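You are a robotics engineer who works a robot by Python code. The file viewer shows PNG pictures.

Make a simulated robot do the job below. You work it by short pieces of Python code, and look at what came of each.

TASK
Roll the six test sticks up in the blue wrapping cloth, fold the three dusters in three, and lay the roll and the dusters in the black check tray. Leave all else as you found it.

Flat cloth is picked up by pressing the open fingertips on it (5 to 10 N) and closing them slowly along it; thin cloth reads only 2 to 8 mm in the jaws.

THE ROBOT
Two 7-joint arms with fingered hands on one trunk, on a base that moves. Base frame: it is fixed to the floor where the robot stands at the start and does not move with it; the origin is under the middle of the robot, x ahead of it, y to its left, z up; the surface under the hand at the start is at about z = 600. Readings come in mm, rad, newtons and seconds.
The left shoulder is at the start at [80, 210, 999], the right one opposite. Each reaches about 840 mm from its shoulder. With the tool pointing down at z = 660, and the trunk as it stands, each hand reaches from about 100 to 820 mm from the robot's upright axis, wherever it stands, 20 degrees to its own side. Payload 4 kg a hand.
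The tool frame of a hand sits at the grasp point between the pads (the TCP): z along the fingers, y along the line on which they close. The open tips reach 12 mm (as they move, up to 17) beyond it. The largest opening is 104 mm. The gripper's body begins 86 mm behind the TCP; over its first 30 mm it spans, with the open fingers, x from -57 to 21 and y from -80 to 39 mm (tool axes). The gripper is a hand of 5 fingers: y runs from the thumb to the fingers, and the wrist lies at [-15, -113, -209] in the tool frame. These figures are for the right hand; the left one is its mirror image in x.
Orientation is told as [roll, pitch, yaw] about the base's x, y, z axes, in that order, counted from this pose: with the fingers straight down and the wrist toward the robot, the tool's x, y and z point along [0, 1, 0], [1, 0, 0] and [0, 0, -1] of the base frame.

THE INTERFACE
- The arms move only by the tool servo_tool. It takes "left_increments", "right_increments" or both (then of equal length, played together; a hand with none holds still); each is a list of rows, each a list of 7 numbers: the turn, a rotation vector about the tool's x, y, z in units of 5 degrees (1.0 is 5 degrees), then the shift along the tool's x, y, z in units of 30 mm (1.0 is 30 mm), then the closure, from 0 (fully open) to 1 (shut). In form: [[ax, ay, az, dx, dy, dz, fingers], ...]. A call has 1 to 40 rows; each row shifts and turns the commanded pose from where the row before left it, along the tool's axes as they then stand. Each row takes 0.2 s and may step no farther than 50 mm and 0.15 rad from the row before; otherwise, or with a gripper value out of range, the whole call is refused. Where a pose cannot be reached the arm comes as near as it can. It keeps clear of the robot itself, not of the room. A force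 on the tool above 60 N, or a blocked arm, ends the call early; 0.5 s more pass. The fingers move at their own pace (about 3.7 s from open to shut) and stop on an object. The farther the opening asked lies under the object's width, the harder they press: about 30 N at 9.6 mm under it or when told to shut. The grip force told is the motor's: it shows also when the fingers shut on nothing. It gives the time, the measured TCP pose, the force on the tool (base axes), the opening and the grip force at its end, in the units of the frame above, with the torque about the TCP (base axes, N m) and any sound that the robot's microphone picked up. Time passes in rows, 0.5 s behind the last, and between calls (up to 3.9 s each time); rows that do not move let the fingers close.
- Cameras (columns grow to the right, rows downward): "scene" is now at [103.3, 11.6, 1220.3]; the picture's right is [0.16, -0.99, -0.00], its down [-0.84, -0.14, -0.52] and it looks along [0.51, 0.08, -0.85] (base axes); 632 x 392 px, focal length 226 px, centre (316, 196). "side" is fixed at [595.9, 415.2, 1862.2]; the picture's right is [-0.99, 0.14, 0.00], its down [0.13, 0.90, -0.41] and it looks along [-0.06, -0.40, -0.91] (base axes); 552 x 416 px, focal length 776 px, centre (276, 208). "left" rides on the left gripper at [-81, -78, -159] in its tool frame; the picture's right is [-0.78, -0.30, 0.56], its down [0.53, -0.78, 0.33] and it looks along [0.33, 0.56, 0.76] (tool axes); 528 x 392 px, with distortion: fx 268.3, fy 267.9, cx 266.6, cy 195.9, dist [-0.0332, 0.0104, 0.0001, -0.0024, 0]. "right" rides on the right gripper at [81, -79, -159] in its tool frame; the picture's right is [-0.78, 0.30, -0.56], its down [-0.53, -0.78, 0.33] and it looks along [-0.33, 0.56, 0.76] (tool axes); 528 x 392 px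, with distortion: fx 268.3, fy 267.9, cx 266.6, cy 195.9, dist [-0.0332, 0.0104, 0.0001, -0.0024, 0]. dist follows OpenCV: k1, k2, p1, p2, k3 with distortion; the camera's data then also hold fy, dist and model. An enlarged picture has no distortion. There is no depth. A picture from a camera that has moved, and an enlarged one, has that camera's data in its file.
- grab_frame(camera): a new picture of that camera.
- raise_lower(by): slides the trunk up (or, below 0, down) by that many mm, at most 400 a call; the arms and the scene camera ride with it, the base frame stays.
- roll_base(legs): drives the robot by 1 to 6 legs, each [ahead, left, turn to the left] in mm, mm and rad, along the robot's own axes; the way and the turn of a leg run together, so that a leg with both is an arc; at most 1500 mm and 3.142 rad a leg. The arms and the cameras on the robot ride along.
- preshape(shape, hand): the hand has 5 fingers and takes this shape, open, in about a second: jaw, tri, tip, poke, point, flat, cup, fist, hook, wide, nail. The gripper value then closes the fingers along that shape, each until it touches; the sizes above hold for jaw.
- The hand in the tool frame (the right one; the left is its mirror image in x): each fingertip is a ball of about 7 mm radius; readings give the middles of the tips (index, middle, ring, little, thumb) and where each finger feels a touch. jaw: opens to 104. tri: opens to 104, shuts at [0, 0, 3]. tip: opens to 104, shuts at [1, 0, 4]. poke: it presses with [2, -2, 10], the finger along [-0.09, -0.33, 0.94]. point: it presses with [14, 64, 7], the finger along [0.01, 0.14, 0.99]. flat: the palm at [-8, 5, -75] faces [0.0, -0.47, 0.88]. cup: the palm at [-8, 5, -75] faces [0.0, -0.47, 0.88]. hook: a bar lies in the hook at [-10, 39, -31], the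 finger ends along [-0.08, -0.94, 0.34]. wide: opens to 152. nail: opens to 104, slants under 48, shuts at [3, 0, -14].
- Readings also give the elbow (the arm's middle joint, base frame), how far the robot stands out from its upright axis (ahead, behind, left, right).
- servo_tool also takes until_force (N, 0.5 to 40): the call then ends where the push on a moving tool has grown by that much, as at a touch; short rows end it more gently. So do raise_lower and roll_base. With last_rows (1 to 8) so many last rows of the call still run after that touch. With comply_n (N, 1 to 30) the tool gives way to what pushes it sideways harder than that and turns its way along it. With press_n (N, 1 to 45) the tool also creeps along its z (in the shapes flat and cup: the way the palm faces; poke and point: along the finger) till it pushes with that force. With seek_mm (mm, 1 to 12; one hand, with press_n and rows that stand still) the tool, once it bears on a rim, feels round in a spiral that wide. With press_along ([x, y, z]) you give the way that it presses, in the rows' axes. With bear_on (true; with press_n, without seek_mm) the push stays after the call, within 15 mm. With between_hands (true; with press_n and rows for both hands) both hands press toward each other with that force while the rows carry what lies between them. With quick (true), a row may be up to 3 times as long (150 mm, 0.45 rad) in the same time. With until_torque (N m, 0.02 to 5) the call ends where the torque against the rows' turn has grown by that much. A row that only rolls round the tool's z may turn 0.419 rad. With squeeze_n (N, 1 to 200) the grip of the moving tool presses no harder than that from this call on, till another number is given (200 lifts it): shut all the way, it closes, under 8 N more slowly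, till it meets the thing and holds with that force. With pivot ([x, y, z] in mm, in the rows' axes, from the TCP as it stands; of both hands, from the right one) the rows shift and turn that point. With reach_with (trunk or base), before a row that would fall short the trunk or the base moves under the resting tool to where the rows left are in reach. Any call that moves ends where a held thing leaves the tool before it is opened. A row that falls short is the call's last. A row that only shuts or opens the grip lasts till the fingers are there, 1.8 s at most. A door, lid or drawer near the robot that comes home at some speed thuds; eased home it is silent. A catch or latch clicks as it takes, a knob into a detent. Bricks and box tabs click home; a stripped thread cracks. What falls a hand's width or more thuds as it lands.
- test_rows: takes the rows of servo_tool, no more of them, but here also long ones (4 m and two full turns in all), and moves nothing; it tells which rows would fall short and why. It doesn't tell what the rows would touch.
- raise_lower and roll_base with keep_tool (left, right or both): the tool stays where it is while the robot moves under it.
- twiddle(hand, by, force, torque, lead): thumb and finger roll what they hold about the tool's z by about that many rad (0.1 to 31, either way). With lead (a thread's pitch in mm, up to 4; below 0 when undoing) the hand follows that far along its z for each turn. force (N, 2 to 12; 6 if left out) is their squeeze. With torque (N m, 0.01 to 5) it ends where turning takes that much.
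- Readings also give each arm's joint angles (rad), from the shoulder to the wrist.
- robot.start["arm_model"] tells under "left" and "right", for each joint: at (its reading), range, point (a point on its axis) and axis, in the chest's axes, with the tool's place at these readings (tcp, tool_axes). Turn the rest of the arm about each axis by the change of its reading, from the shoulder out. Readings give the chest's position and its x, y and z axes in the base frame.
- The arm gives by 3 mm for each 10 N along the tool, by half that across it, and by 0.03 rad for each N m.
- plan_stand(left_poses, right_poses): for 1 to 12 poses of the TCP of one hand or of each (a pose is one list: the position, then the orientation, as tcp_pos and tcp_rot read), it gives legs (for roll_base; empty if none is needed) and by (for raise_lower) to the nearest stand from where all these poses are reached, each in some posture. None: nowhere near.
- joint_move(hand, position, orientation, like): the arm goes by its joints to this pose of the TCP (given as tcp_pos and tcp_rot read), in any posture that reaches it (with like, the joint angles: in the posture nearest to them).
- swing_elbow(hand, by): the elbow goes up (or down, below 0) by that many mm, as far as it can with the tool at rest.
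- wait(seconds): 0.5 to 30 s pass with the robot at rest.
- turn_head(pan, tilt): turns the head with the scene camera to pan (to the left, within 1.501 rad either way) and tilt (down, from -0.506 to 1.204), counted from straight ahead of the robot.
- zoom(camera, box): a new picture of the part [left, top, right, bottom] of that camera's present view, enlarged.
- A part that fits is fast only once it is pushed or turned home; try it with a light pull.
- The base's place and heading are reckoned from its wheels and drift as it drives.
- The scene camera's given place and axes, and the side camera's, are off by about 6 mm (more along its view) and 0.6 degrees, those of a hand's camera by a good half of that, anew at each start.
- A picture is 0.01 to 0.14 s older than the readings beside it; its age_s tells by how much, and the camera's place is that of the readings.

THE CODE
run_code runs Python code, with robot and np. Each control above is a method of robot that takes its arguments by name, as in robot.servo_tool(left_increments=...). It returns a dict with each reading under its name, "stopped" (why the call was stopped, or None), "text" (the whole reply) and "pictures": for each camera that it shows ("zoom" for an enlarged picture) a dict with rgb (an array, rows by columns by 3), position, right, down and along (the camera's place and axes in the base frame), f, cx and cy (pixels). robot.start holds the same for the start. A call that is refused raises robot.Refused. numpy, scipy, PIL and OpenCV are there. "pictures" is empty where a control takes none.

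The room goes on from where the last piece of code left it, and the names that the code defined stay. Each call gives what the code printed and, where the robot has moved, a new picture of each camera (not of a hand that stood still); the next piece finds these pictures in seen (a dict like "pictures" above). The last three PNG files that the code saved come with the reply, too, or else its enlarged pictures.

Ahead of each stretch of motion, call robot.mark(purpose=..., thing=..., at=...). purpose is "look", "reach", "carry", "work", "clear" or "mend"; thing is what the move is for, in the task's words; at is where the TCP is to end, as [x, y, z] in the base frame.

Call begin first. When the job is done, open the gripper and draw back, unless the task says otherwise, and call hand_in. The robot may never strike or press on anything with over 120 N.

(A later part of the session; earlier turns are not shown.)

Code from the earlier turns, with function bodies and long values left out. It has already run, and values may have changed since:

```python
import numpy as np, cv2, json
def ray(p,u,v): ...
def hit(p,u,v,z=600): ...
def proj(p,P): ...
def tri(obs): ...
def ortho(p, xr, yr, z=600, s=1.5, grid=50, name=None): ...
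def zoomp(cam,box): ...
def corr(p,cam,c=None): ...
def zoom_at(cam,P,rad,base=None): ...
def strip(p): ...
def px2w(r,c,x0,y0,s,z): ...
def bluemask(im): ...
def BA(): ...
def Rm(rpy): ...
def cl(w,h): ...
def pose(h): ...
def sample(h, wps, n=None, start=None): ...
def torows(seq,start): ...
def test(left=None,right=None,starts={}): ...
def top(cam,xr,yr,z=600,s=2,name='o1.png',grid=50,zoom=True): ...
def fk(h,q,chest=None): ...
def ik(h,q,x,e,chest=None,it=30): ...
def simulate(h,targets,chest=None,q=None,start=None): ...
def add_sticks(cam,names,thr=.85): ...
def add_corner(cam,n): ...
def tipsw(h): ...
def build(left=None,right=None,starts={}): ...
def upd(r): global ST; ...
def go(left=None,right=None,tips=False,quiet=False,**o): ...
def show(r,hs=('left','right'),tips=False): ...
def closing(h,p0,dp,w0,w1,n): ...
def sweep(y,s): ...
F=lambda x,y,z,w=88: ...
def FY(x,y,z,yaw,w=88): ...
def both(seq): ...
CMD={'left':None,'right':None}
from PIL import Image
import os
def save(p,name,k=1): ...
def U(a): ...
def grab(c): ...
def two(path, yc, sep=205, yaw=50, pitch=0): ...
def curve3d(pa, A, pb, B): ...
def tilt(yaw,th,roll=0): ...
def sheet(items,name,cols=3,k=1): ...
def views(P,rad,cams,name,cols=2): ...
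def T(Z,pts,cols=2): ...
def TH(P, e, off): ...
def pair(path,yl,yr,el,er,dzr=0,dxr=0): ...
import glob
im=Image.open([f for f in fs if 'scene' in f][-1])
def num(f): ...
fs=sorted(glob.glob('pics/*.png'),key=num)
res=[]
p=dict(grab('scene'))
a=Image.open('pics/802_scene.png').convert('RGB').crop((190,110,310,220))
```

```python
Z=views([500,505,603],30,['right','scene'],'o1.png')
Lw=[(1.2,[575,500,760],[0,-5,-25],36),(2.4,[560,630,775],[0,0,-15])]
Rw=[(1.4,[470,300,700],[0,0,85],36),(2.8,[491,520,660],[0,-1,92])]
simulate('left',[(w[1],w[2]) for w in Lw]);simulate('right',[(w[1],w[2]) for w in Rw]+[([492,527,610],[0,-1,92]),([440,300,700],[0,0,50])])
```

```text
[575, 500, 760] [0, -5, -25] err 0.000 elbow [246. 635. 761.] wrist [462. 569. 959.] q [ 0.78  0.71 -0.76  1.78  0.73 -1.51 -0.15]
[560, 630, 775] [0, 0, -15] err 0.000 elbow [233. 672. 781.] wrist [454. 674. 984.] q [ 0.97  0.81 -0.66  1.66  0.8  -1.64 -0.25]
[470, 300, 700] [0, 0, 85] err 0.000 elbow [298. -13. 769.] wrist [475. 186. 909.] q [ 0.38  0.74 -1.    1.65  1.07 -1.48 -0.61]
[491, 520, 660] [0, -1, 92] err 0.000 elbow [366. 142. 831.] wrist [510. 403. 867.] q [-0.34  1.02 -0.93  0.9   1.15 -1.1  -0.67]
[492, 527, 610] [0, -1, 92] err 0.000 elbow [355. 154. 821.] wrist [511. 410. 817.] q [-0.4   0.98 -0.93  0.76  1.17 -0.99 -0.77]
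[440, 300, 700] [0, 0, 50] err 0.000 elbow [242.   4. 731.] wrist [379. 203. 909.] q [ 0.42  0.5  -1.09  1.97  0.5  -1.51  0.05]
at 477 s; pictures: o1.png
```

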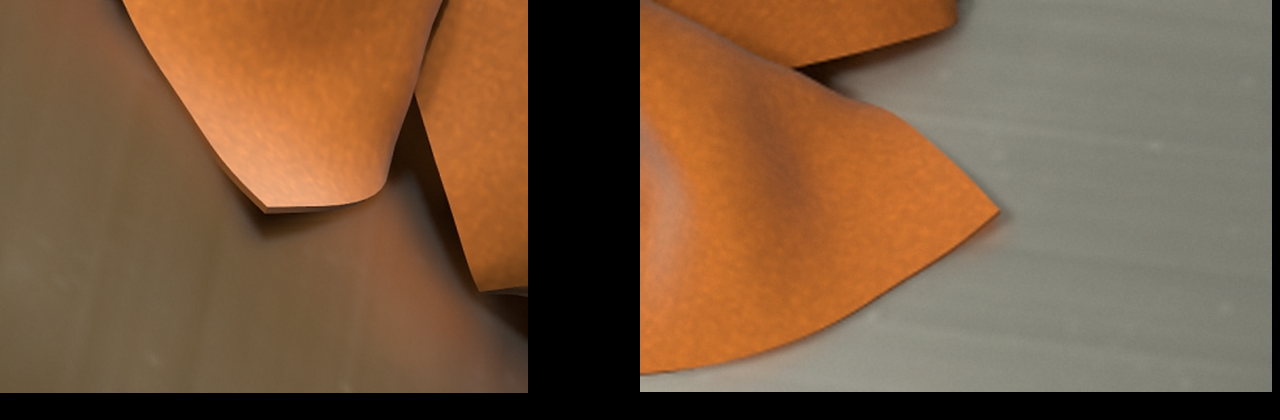

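```python
O1=T(Z,[(266,209),(1000,210)]); T(Z,[(385,185),(895,113)]); print(hit(Z[1],900-640,290,602),hit(Z[1],800-640,343,602))
P=np.array([O1[0],O1[1],609.5])+U(97)*30; e=[0,-1,95]
Lw=[(1.2,[575,500,760],[0,-5,-25],36),(2.6,[560,635,780],[0,0,-15]),(3.8,None,None)]
Rw=[(1.4,[470,300,700],[0,0,85],36),(2.6,[P[0],P[1]-15,655],e),(3.1,[P[0],P[1]-1,630],e),(3.8,P,e)]
robot.mark(purpose='reach',thing='orange duster, free corner',at=P.round().tolist())
r=go(Lw,Rw,tips=True)
Za=zoom_at('right',[P[0],P[1],605],50)
robot.mark(purpose='work',thing='orange duster, pinch corner',at=(P-U(95)*5).round().tolist())
r=go(right=closing('right',P,-U(95)*5,36,14,5)+[(1.8,None,None,0)],tips=True,squeeze_n=14)
sheet([Za,zoom_at('right',[P[0],P[1],605],50)],'o1.png',2)
```

```text
[497.3 496.6 605.5] [0.2 0.2]
[517.4 524.  605.6] [1.3 1.3]
[477.83024413 512.13869188 602.        ] [462.99870329 528.03393615 602.        ]
t 480.7 stopped None
  left [560.6, 633.9, 780.9] [  0.1   0.1 -15.2] err [ 0.6 -1.1  0.9] F [-0.4, 0.0, -0.1] w 36.7 gf 0.0 touch None
   tips [[-7.6, 25.8, 4.2], [0.1, -26.3, 3.4]] j [0.972, 0.838, -0.658, 1.663, 0.82, -1.651, -0.241] elb [235.0, 678.0, 784.9]
  right [493.8, 527.6, 612.8] [-0.1 -1.1 94.7] err [0.1 1.3 3.3] F [-3.3, -3.9, 11.0] w 37.3 gf 0.1 touch None
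   tips [[8.4, 25.1, 3.9], [0.1, -26.9, 2.4]] j [-0.403, 0.991, -0.909, 0.74, 1.197, -1.021, -0.84] elb [356.0, 157.0, 823.0]
t 482.3 stopped stopped in row 1 (right hand): the held thing left the tool; the commanded pose is now the measured one stopped in row 1 (right hand): the held thing left the tool; the commanded pose is now the measured one
  right [493.8, 528.0, 613.6] [-0.1 -1.3 95.1]  F [-2.1, 0.5, 4.0] w 35.4 gf 0.1 touch None
   tips [[9.4, 27.4, 4.0], [-0.2, -28.4, 3.2]] j [-0.401, 0.991, -0.906, 0.744, 1.201, -1.025, -0.848] elb [356.0, 156.0, 823.0]
at 483 s; pictures: scene, right, left, side, o1.png
```

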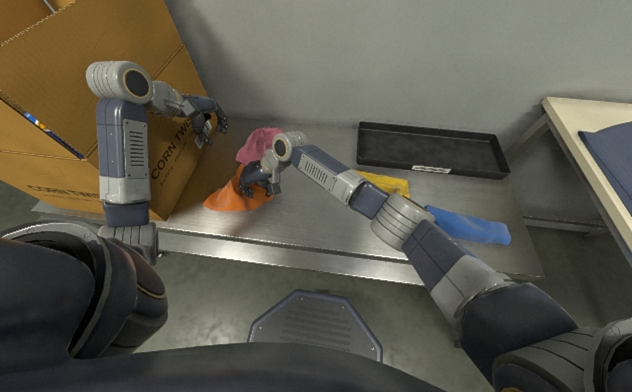

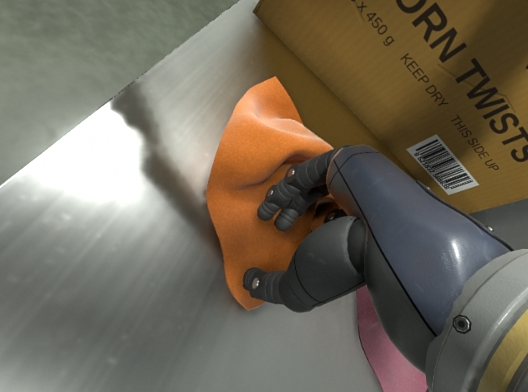

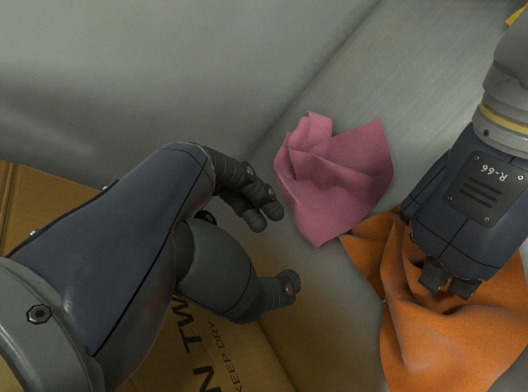

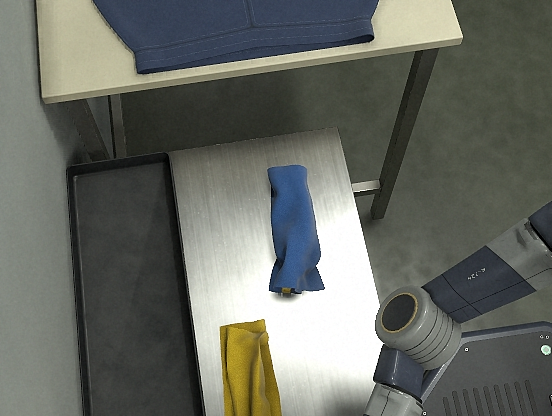

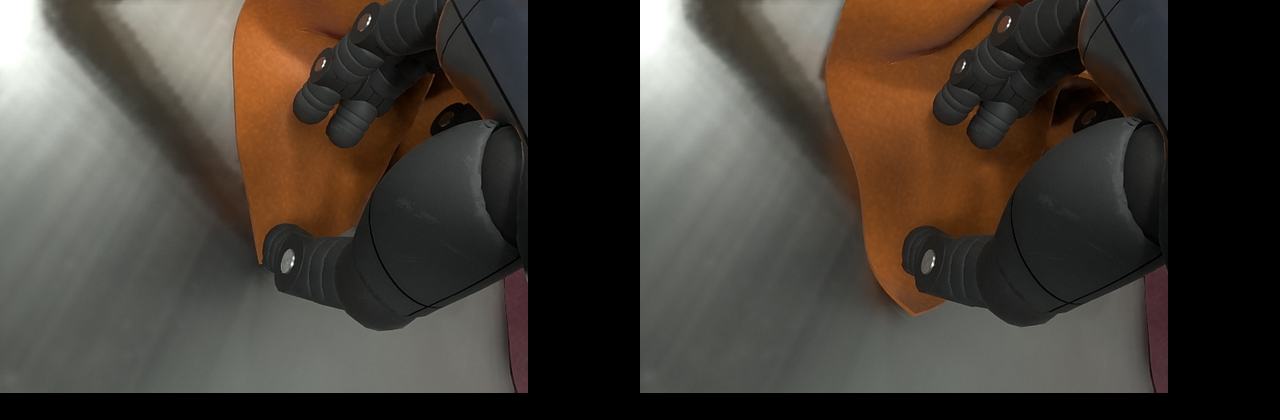

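```python
q2=top('left',(380,820),(420,760),z=605,s=2.5,name='o1.png')
q2=top('right',(400,560),(440,720),z=603,s=3.5,name='o2.png',grid=20)
print(tipsw('right').round(1))
```

```text
[[482.  554.5 610.2]
 [499.8 553.  609.9]
 [519.8 521.8 668.9]
 [530.1 520.6 675.5]
 [496.5 499.8 609.7]]
at 483 s; pictures: o1.png, o2.png
```

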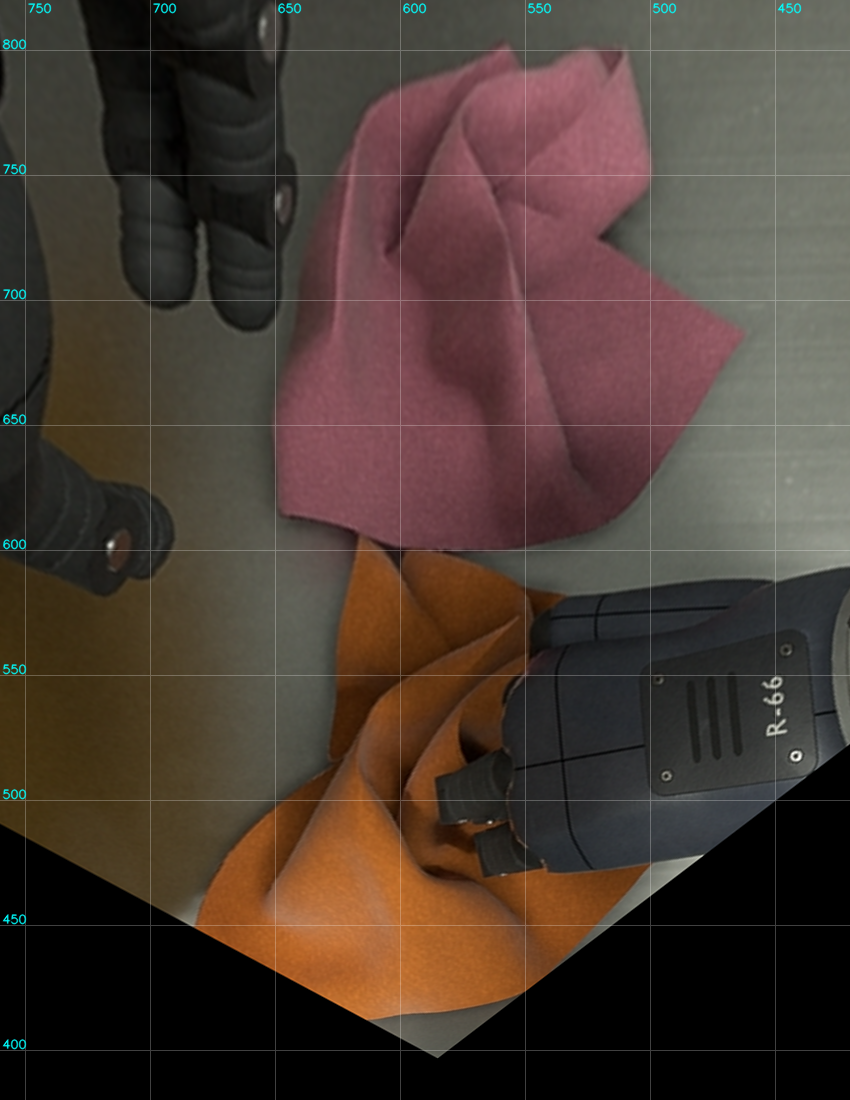

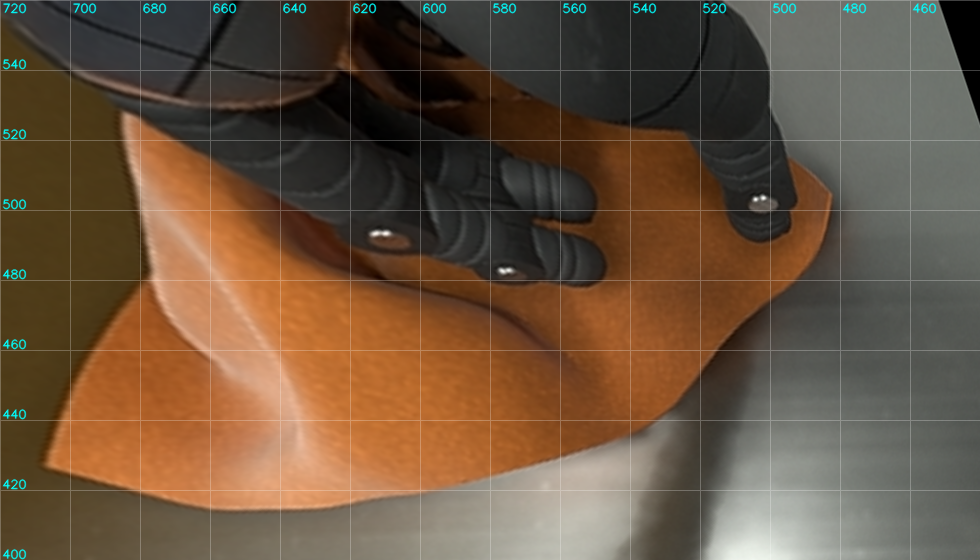

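```python
P=np.array([500.5,481.5,609.5])+U(98)*31; e=[0,-1,96]
robot.mark(purpose='mend',thing='orange duster, corner that slid',at=P.round().tolist())
r=go(right=[(0.5,[494,526,624],e,36),(1.0,[P[0],P[1]+1,624],e),(1.6,P,e)],tips=True)
Za=zoom_at('right',[P[0],P[1],605],50)
sheet([Za],'o1.png',1)
```

```text
t 484.7 stopped None
  right [496.9, 512.3, 613.0] [-0.1 -0.9 95.9] err [0.7 0.1 3.5] F [-2.9, -1.4, 7.9] w 37.5 gf 0.0 touch None
   tips [[9.4, 24.2, 4.2], [0.0, -25.7, 3.0]] j [-0.361, 0.974, -0.901, 0.775, 1.196, -1.056, -0.874] elb [356.0, 146.0, 819.0]
at 485 s; pictures: scene, right, side, o1.png
```

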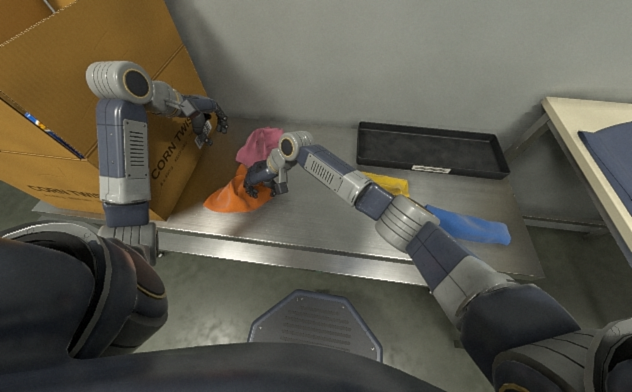

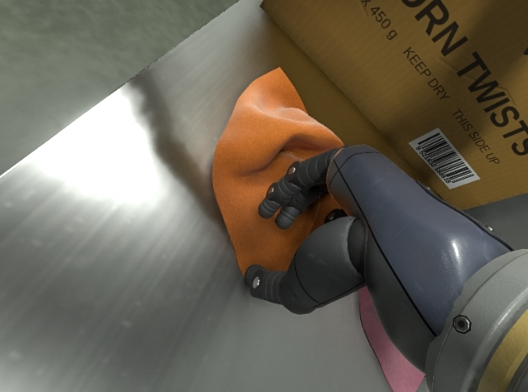

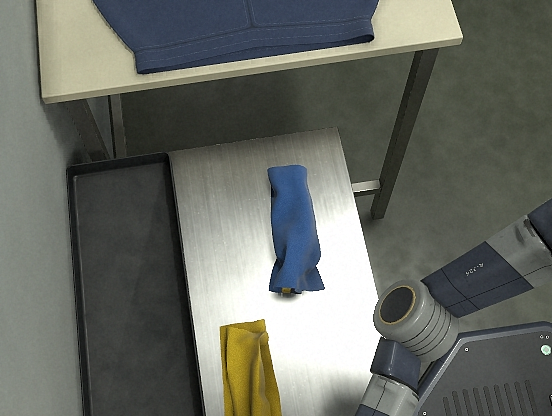

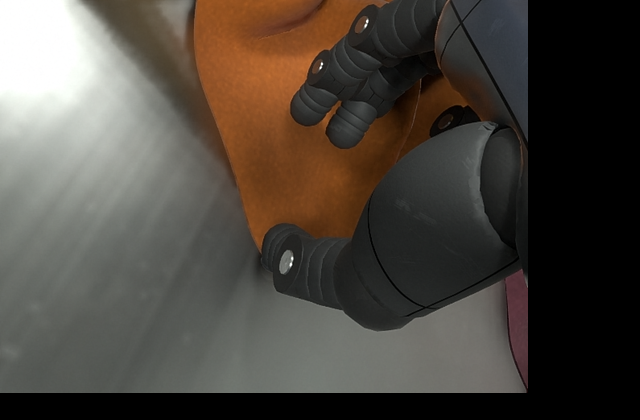

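```python
robot.mark(purpose='work',thing='orange duster, pinch corner',at=(P-U(96)*5).round().tolist())
r=go(right=closing('right',P,-U(96)*5,36,14,5)+[(1.8,None,None,0)],tips=True,squeeze_n=14)
sheet([zoom_at('right',[P[0],P[1],605],50)],'o1.png',1)
```

```text
t 488.0 stopped stopped in row 8 (right hand): the held thing left the tool; the commanded pose is now the measured one stopped in row 8 (right hand): the held thing left the tool; the commanded pose is now the measured one
  right [498.4, 508.1, 613.7] [-0.1 -1.4 95.8]  F [-2.4, 2.6, 4.4] w 0.0 gf 7.4 touch None
   tips [[10.1, 3.4, 4.1], [-0.2, -4.8, 4.3]] j [-0.342, 0.962, -0.897, 0.799, 1.194, -1.061, -0.876] elb [356.0, 141.0, 816.0]
at 488 s; pictures: scene, right, side, o1.png
```

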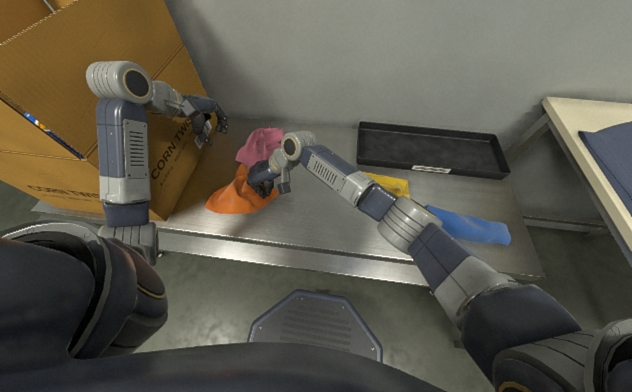

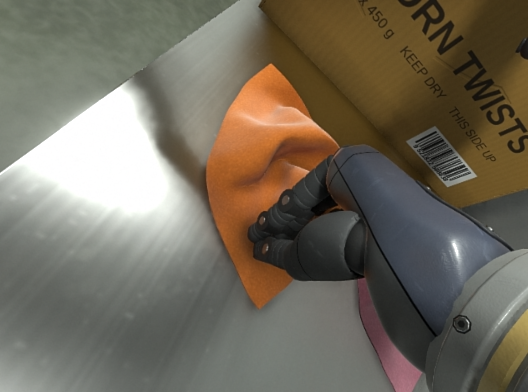

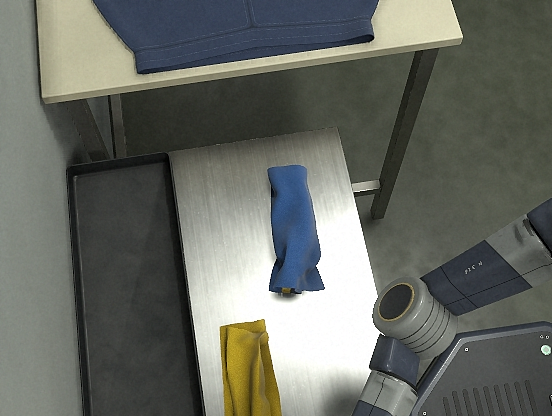

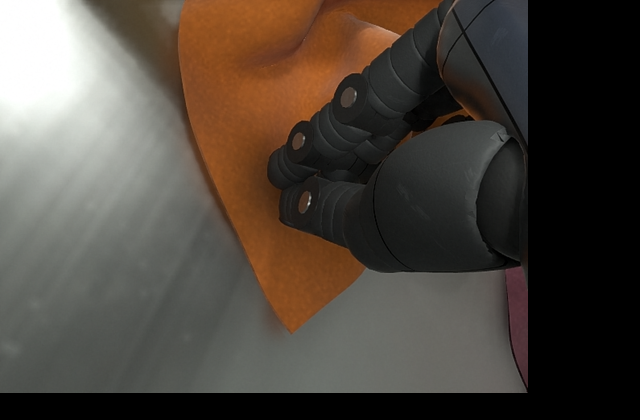

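```python
z=corr(zoom_at('right',[P[0],P[1],605],50),'right')
O1=hit(z,292,333,602.5); print(O1,hit(z,220,210,602),hit(z,360,275,602))
P=np.array([O1[0],O1[1],609.0])+U(95)*(7+30); e=[0,-3,95]
robot.mark(purpose='mend',thing='orange duster, pinch corner again',at=P.round().tolist())
r=go(right=[(0.6,[498.5,507,626],e,20),(1.6,[P[0],P[1],625],e,44),(2.2,P,e,44)],tips=True)
Za=zoom_at('right',[P[0],P[1],605],50)
r=go(right=closing('right',P,-U(95)*7,44,16,8),tips=True,squeeze_n=14)
sheet([Za,zoom_at('right',[P[0],P[1],605],50)],'o1.png',2)
```

```text
[517.07124544 467.67023522 602.5       ] [476.18389248 487.87667279 602.        ] [534.65885746 498.37987668 602.        ]
t 490.5 stopped None
  right [514.2, 505.0, 614.2] [ 0.1 -2.9 95.1] err [0.4 0.5 5.2] F [-3.5, -1.3, 11.5] w 43.5 gf 0.1 touch None
   tips [[10.0, 28.3, 3.3], [0.0, -29.9, 3.4]] j [-0.346, 0.974, -0.857, 0.735, 1.225, -1.051, -0.946] elb [357.0, 143.0, 819.0]
t 493.8 stopped None
  right [514.5, 499.1, 610.6] [ 0.1 -3.3 95.1] err [0.  1.5 1.6] F [-0.3, 1.2, 5.8] w 14.6 gf 4.6 touch None
   tips [[8.3, 12.0, 1.9], [1.5, -2.5, 0.2]] j [-0.325, 0.956, -0.855, 0.756, 1.223, -1.052, -0.955] elb [355.0, 137.0, 814.0]
at 494 s; pictures: scene, right, side, o1.png
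```

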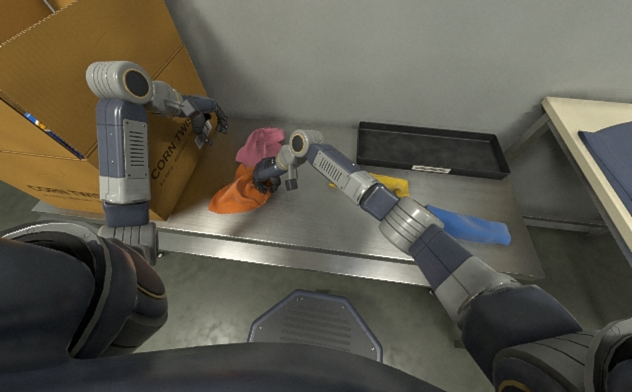

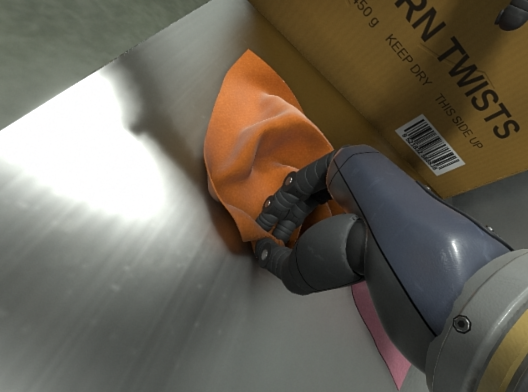

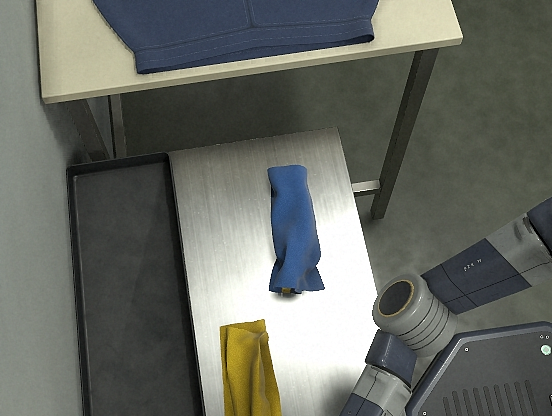

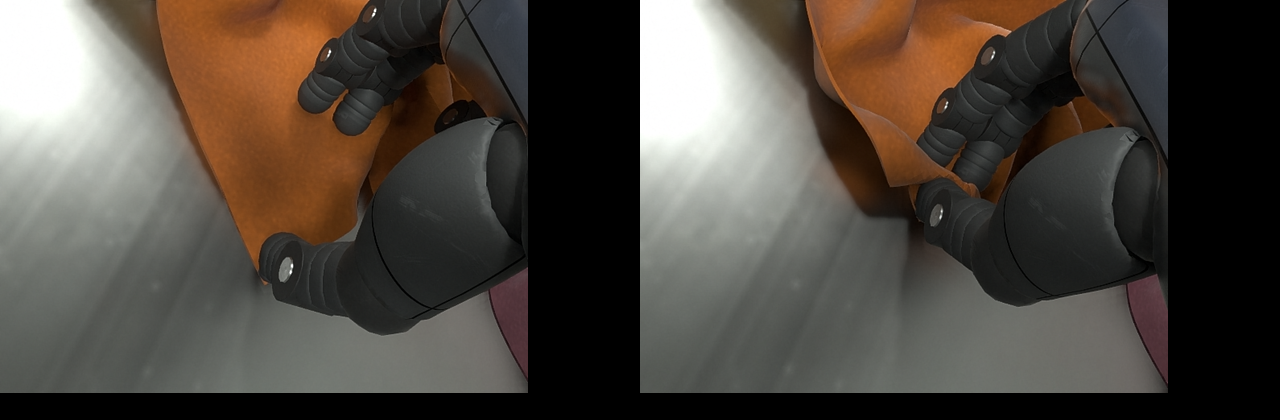

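```python
robot.mark(purpose='work',thing='orange duster, draw it out',at=[445,310,690])
Rw=[(0.8,None,None,0),(1.5,[510,488,645],[0,-2,92]),(2.6,[475,400,688],[0,0,72]),(3.8,[440,305,690],[0,0,52])]
Lw=[(1.6,None,None,36),(3.8,[470,600,720],[0,0,-30])]
simulate('left',[(w[1],w[2]) for w in Lw[1:]])
r=go(Lw,Rw,tips=True)
q2=top('left',(360,720),(280,680),z=603,s=2.5,name='o1.png')
q2=top('scene',(360,720),(280,680),z=603,s=2.5,name='o2.png')
```

```text
[470, 600, 720] [0, 0, -30] err 0.000 elbow [160. 625. 728.] wrist [379. 670. 929.] q [ 1.2   0.51 -0.75  1.91  0.87 -1.73 -0.58]
t 498.7 stopped None
  left [471.2, 599.1, 721.0] [  0.1   0.  -30.3] err [ 1.2 -0.9  1. ] F [0.8, -1.9, 0.5] w 36.7 gf 0.0 touch None
   tips [[-7.6, 25.8, 4.2], [0.1, -26.3, 3.4]] j [1.19, 0.504, -0.733, 1.911, 0.867, -1.738, -0.585] elb [162.0, 623.0, 727.9]
  right [440.1, 304.0, 688.5] [ 0.1  0.1 52.1] err [ 0.1 -1.  -1.5] F [-0.9, 1.2, -0.8] w 8.6 gf 14.0 touch None
   tips [[7.6, 10.0, 3.2], [-0.9, -3.5, 0.2]] j [0.415, 0.463, -1.08, 1.951, 0.496, -1.482, -0.019] elb [233.0, 9.0, 725.0]
at 499 s; pictures: scene, right, left, side, o1.png, o2.png
```

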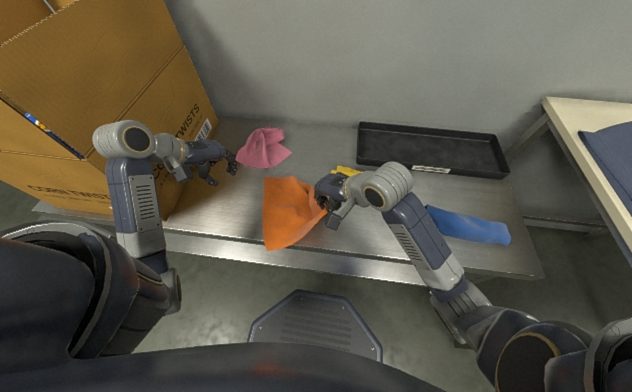

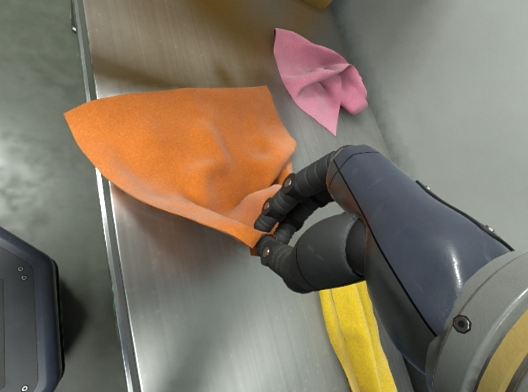

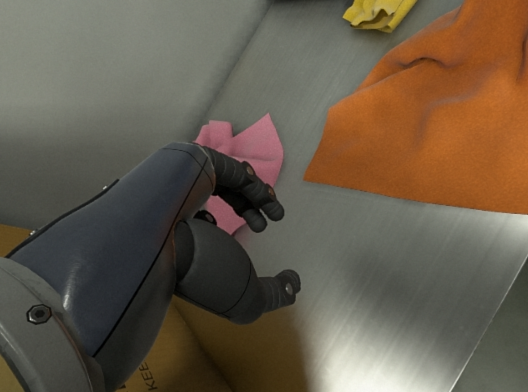

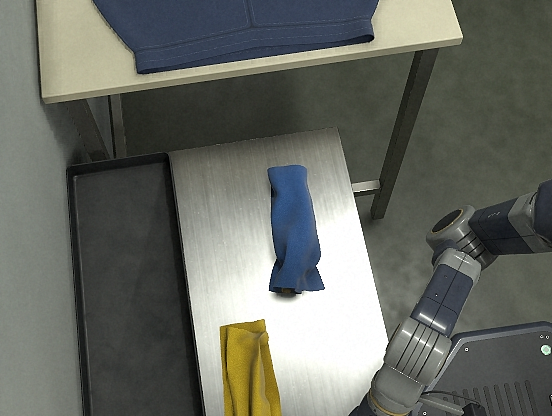

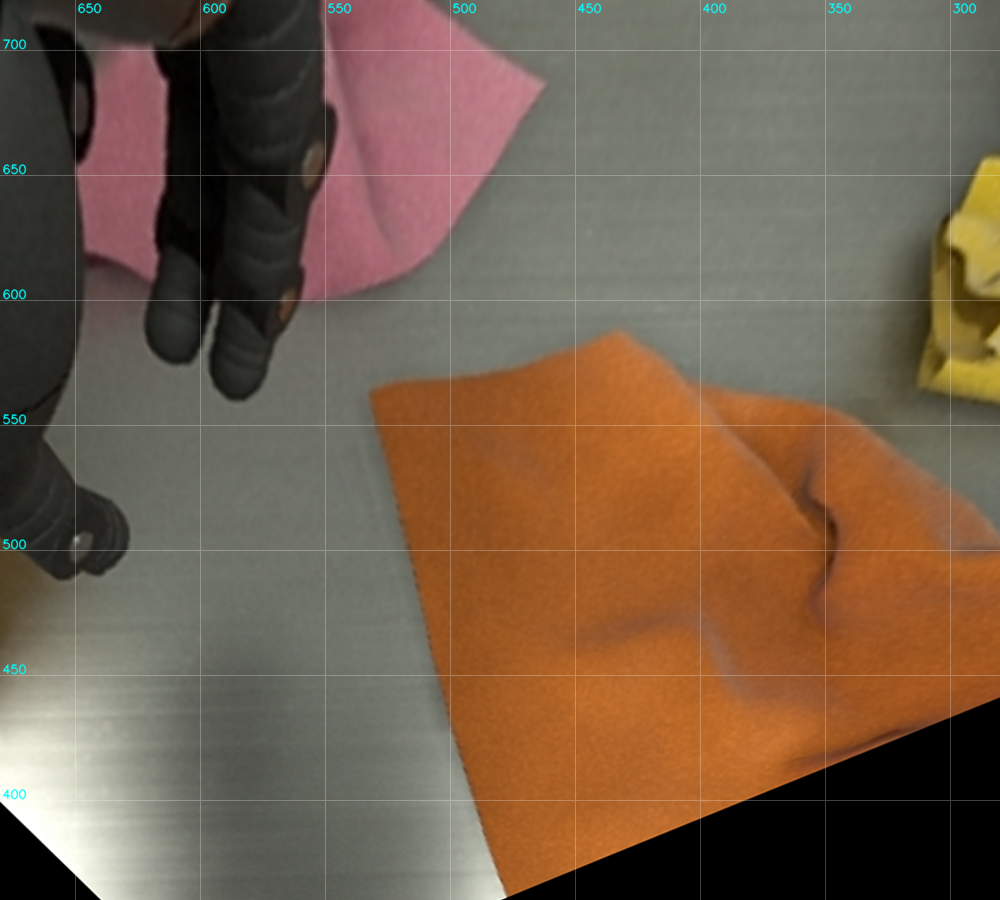

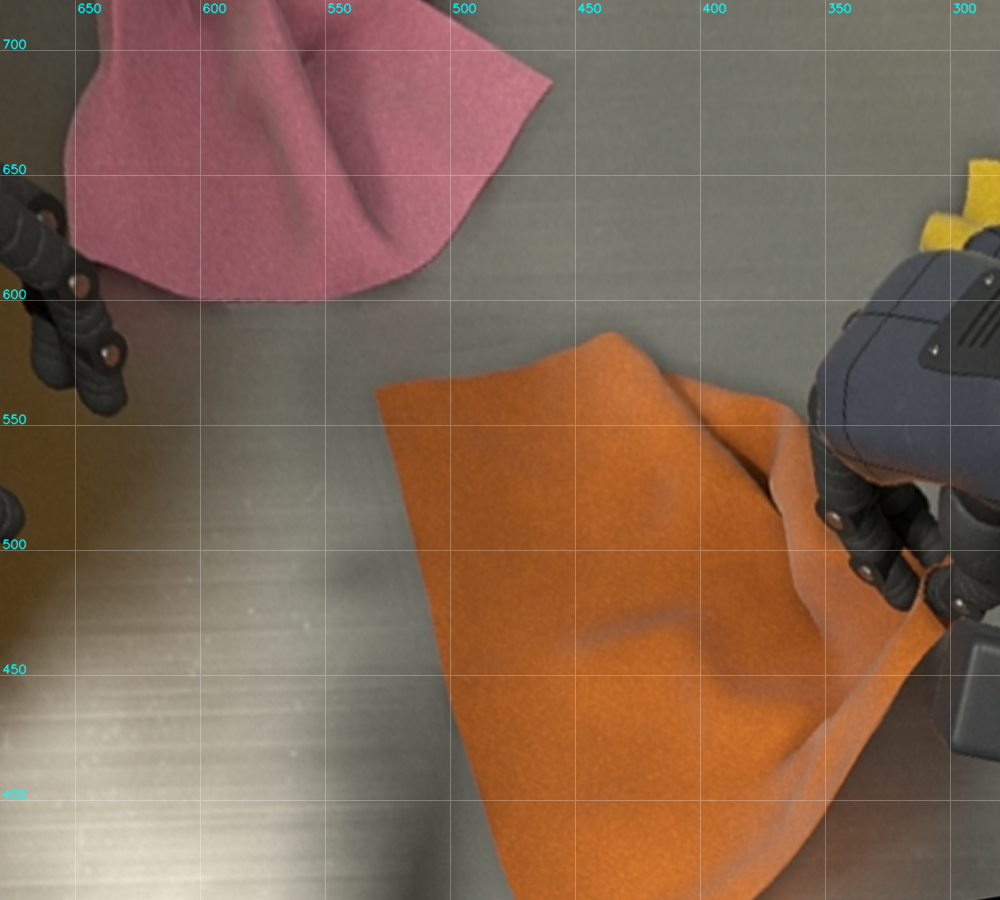

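```python
robot.mark(purpose='work',thing='orange duster, bring the corner onto the table',at=[552,318,712])
Rw=[(1.8,[552,318,712],[0,0,70],0)]
Lw=[(1.8,[420,480,690],[0,-2,-10],42)]
simulate('left',[(w[1],w[2]) for w in Lw])
r=go(Lw,Rw,tips=True)
q2=top('left',(330,560),(320,560),z=603,s=3.5,name='o1.png',grid=20)
q2=top('scene',(330,720),(260,620),z=603,s=2.5,name='o2.png')
```

```text
[420, 480, 690] [0, -2, -10] err 0.000 elbow [ 82. 444. 705.] wrist [304. 516. 895.] q [ 1.13 -0.18 -0.94  2.31  0.11 -1.57 -0.38]
t 501.0 stopped None
  left [420.8, 479.4, 690.8] [  0.2  -1.8 -10.3] err [ 0.8 -0.6  0.8] F [1.5, -1.0, -1.2] w 41.6 gf 0.0 touch None
   tips [[-7.1, 27.8, 4.0], [-0.4, -28.7, 2.2]] j [1.154, -0.183, -0.969, 2.311, 0.106, -1.574, -0.387] elb [84.0, 442.0, 705.0]
  right [552.6, 317.2, 709.9] [-0.2  0.  70.2] err [ 0.6 -0.8 -2.1] F [-2.6, 1.2, -0.9] w 8.6 gf 14.0 touch None
   tips [[7.6, 10.0, 3.2], [-0.9, -3.5, 0.2]] j [0.236, 0.869, -0.908, 1.424, 0.981, -1.365, -0.443] elb [337.0, 8.1, 795.0]
at 501 s; pictures: scene, right, left, side, o1.png, o2.png
```

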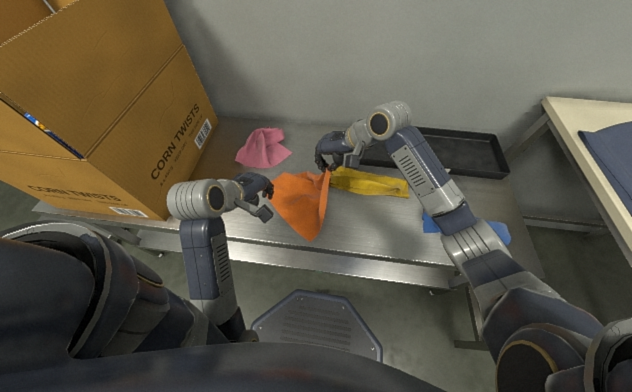

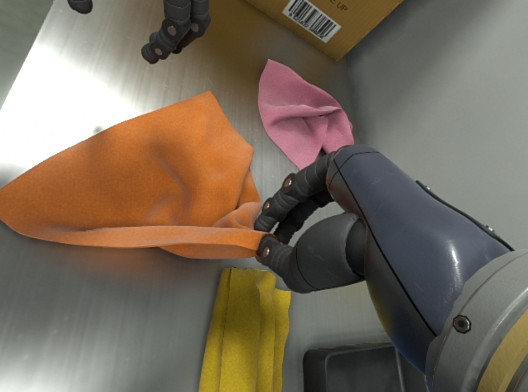

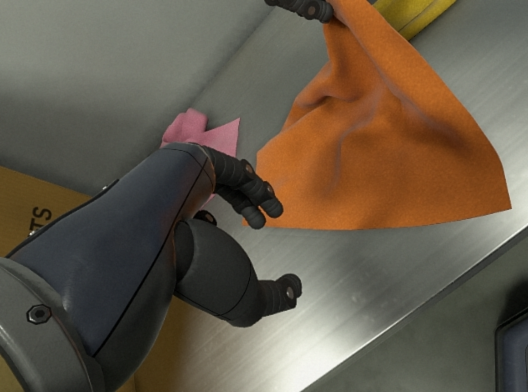

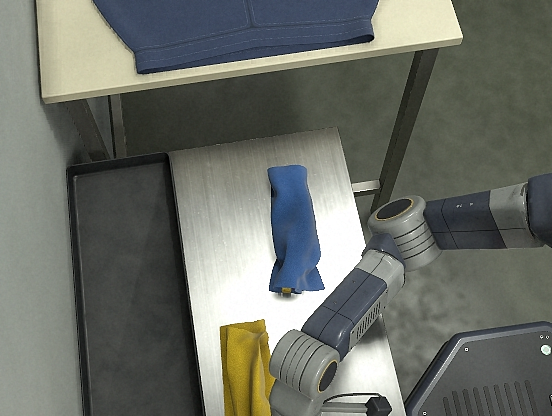

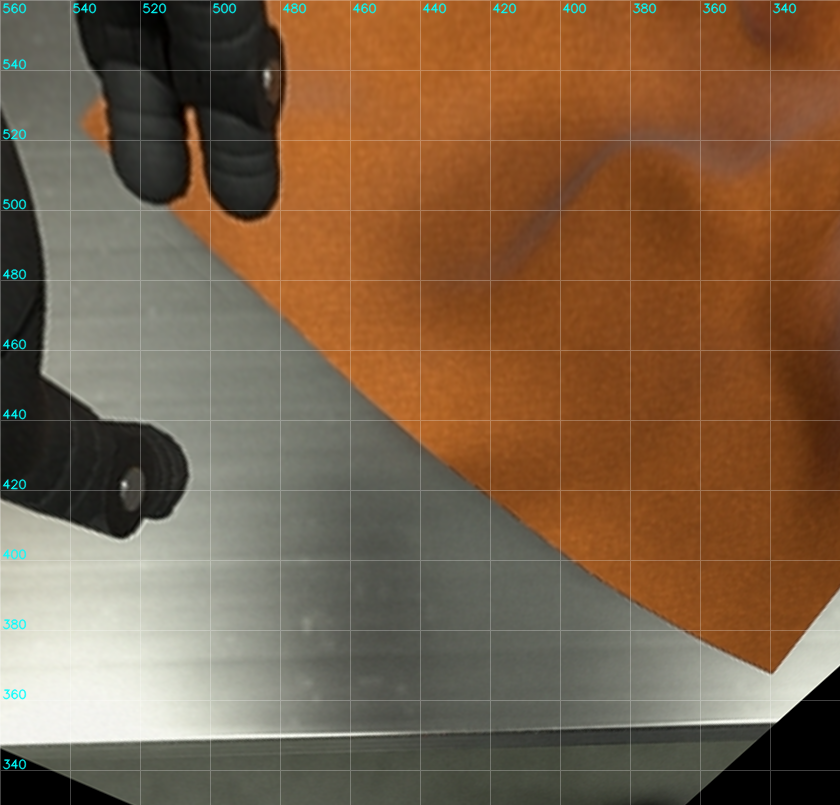

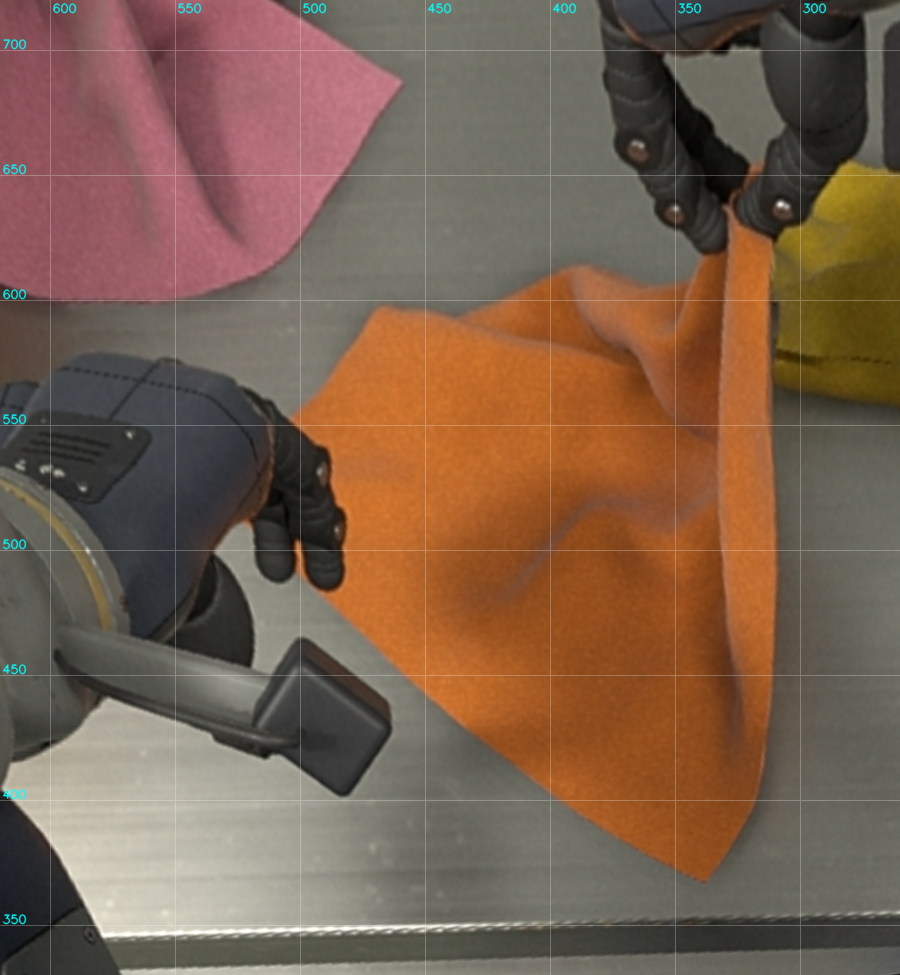

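```python
P=np.array([368,339.3,609.3])+U(14)*(6+29); e=[0,-2.5,12]
Lw=[(1.2,[405,385,660],[0,-2.5,4],42),(1.8,[P[0],P[1],630],e),(2.4,P,e)]
simulate('left',[(w[1],w[2]) for w in Lw])
robot.mark(purpose='reach',thing='orange duster, second corner',at=P.round().tolist())
r=go(left=Lw,tips=True)
Za=zoom_at('left',[P[0],P[1],605],50)
robot.mark(purpose='work',thing='orange duster, pinch second corner',at=(P-U(12)*6).round().tolist())
r=go(left=closing('left',P,-U(12)*6,42,16,7),tips=True,squeeze_n=14)
sheet([Za,zoom_at('left',[P[0],P[1],605],50)],'o1.png',2)
```

```text
[405, 385, 660] [0, -2.5, 4] err 0.000 elbow [  2. 365. 756.] wrist [282. 391. 864.] q [ 0.92 -0.61 -1.14  2.22 -0.59 -1.19  0.02]
[np.float64(401.9603504196599), np.float64(347.7672663459884), 630] [0, -2.5, 12] err 0.000 elbow [-17. 345. 779.] wrist [279. 337. 834.] q [ 0.91 -0.73 -1.19  2.06 -0.88 -1.04  0.32]
[401.96035042 347.76726635 609.3       ] [0, -2.5, 12] err 0.000 elbow [-19. 350. 778.] wrist [279. 337. 813.] q [ 0.88 -0.72 -1.13  2.01 -0.86 -0.98  0.36]
t 504.3 stopped None
  left [401.5, 346.4, 613.4] [ 0.2 -2.1 11.7] err [-0.5 -1.4  4.1] F [0.3, -0.1, 12.1] w 42.4 gf 0.1 touch [None, None, None, None, [-4.1, -33.3, 12.1]]
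   tips [[-7.1, 27.8, 4.0], [-0.4, -28.7, 2.2]] j [0.651, -0.44, -1.147, 2.019, -0.777, -1.227, 0.578] elb [7.0, 428.0, 730.0]
t 507.9 stopped None
  left [396.9, 346.1, 612.3] [ 0.1 -2.9 11.9] err [ 0.8 -0.4  3. ] F [1.5, -0.8, 6.9] w 11.9 gf 1.2 touch None
   tips [[-8.0, 13.1, 3.9], [0.5, -7.9, 0.7]] j [0.611, -0.469, -1.11, 2.026, -0.806, -1.194, 0.593] elb [-3.0, 428.0, 735.0]
at 508 s; pictures: scene, left, side, o1.png
```

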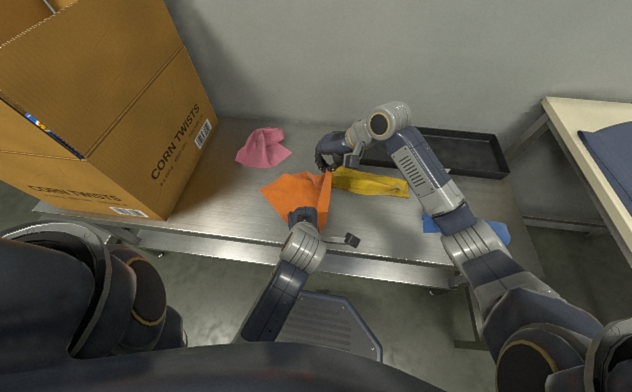

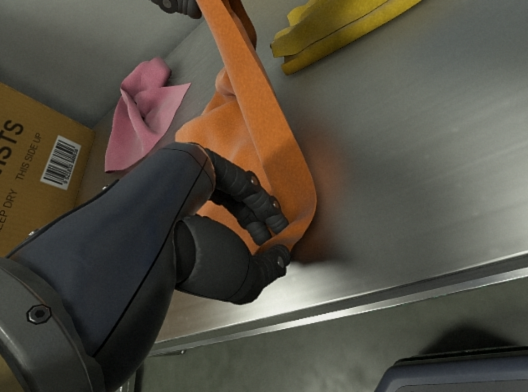

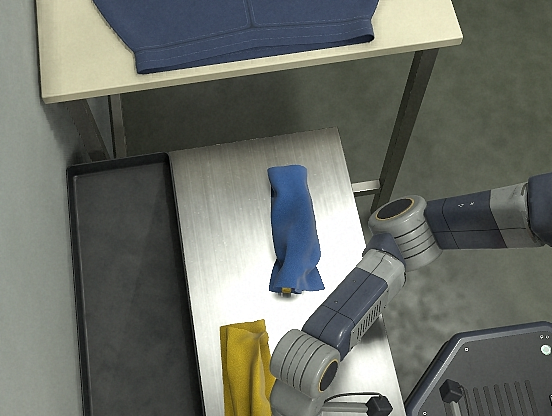

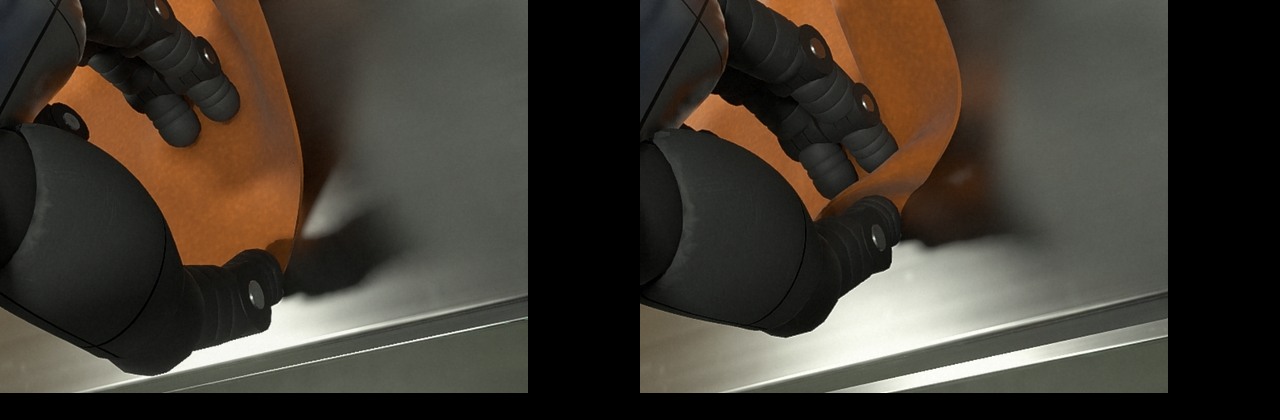

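```python
robot.mark(purpose='work',thing='orange duster, lift by two corners',at=[505,180,866])
Lw=[(0.8,None,None,0),(1.6,[410,385,680],[0,-2,0]),(2.8,[460,440,800],[0,0,-30]),(3.8,[490,385,866],[0,-5,-45]),(5.0,[505,277,866],[0,-5,-48])]
Rw=[(0.8,None,None,0),(1.6,[545,300,735],[0,0,68]),(2.8,[510,258,815],[0,-3,58]),(3.8,[495,192,866],[0,-8,50]),(5.0,[505,82,866],[0,-8,48])]
test(Lw,Rw,CMD)
r=go(Lw,Rw,tips=True,squeeze_n=14)
Z=views([520,180,680],135,['right','scene','left'],'o1.png')
save(zoom_at('scene',[505,180,740],170),'o2.png',1.6)
```

```text
every row is in reach
left fingertips at the last pose, as now bent (base frame): [[508.0, 260.0, 863.0], [520.0, 272.0, 864.0], [516.0, 300.0, 928.0], [524.0, 309.0, 934.0], [499.0, 281.0, 864.0]]
right fingertips at the last pose, as now bent (base frame): [[506.0, 94.0, 863.0], [518.0, 81.0, 864.0], [515.0, 55.0, 929.0], [523.0, 45.0, 933.0], [502.0, 79.0, 864.0]]
t 514.3 stopped None
  left [504.5, 274.9, 865.2] [  0.1  -4.7 -47.9] err [-0.5 -2.1 -0.8] F [0.5, -1.5, -0.6] w 7.0 gf 13.9 touch None
   tips [[-9.1, 10.1, 3.0], [-1.0, -5.2, 0.1]] j [0.323, 1.134, -0.883, 1.855, 0.963, -1.618, 0.297] elb [373.0, 595.0, 859.0]
  right [505.3, 81.8, 864.9] [ 0.  -8.  48.1] err [ 0.3 -0.2 -1.1] F [0.3, 0.6, 0.0] w 6.8 gf 13.9 touch None
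   tips [[9.1, 10.5, 3.5], [1.4, -3.6, 0.5]] j [0.843, 0.935, -0.607, 1.89, 1.251, -1.782, -0.281] elb [271.0, -105.0, 806.0]
at 515 s; pictures: scene, right, left, side, o1.png, o2.png
```

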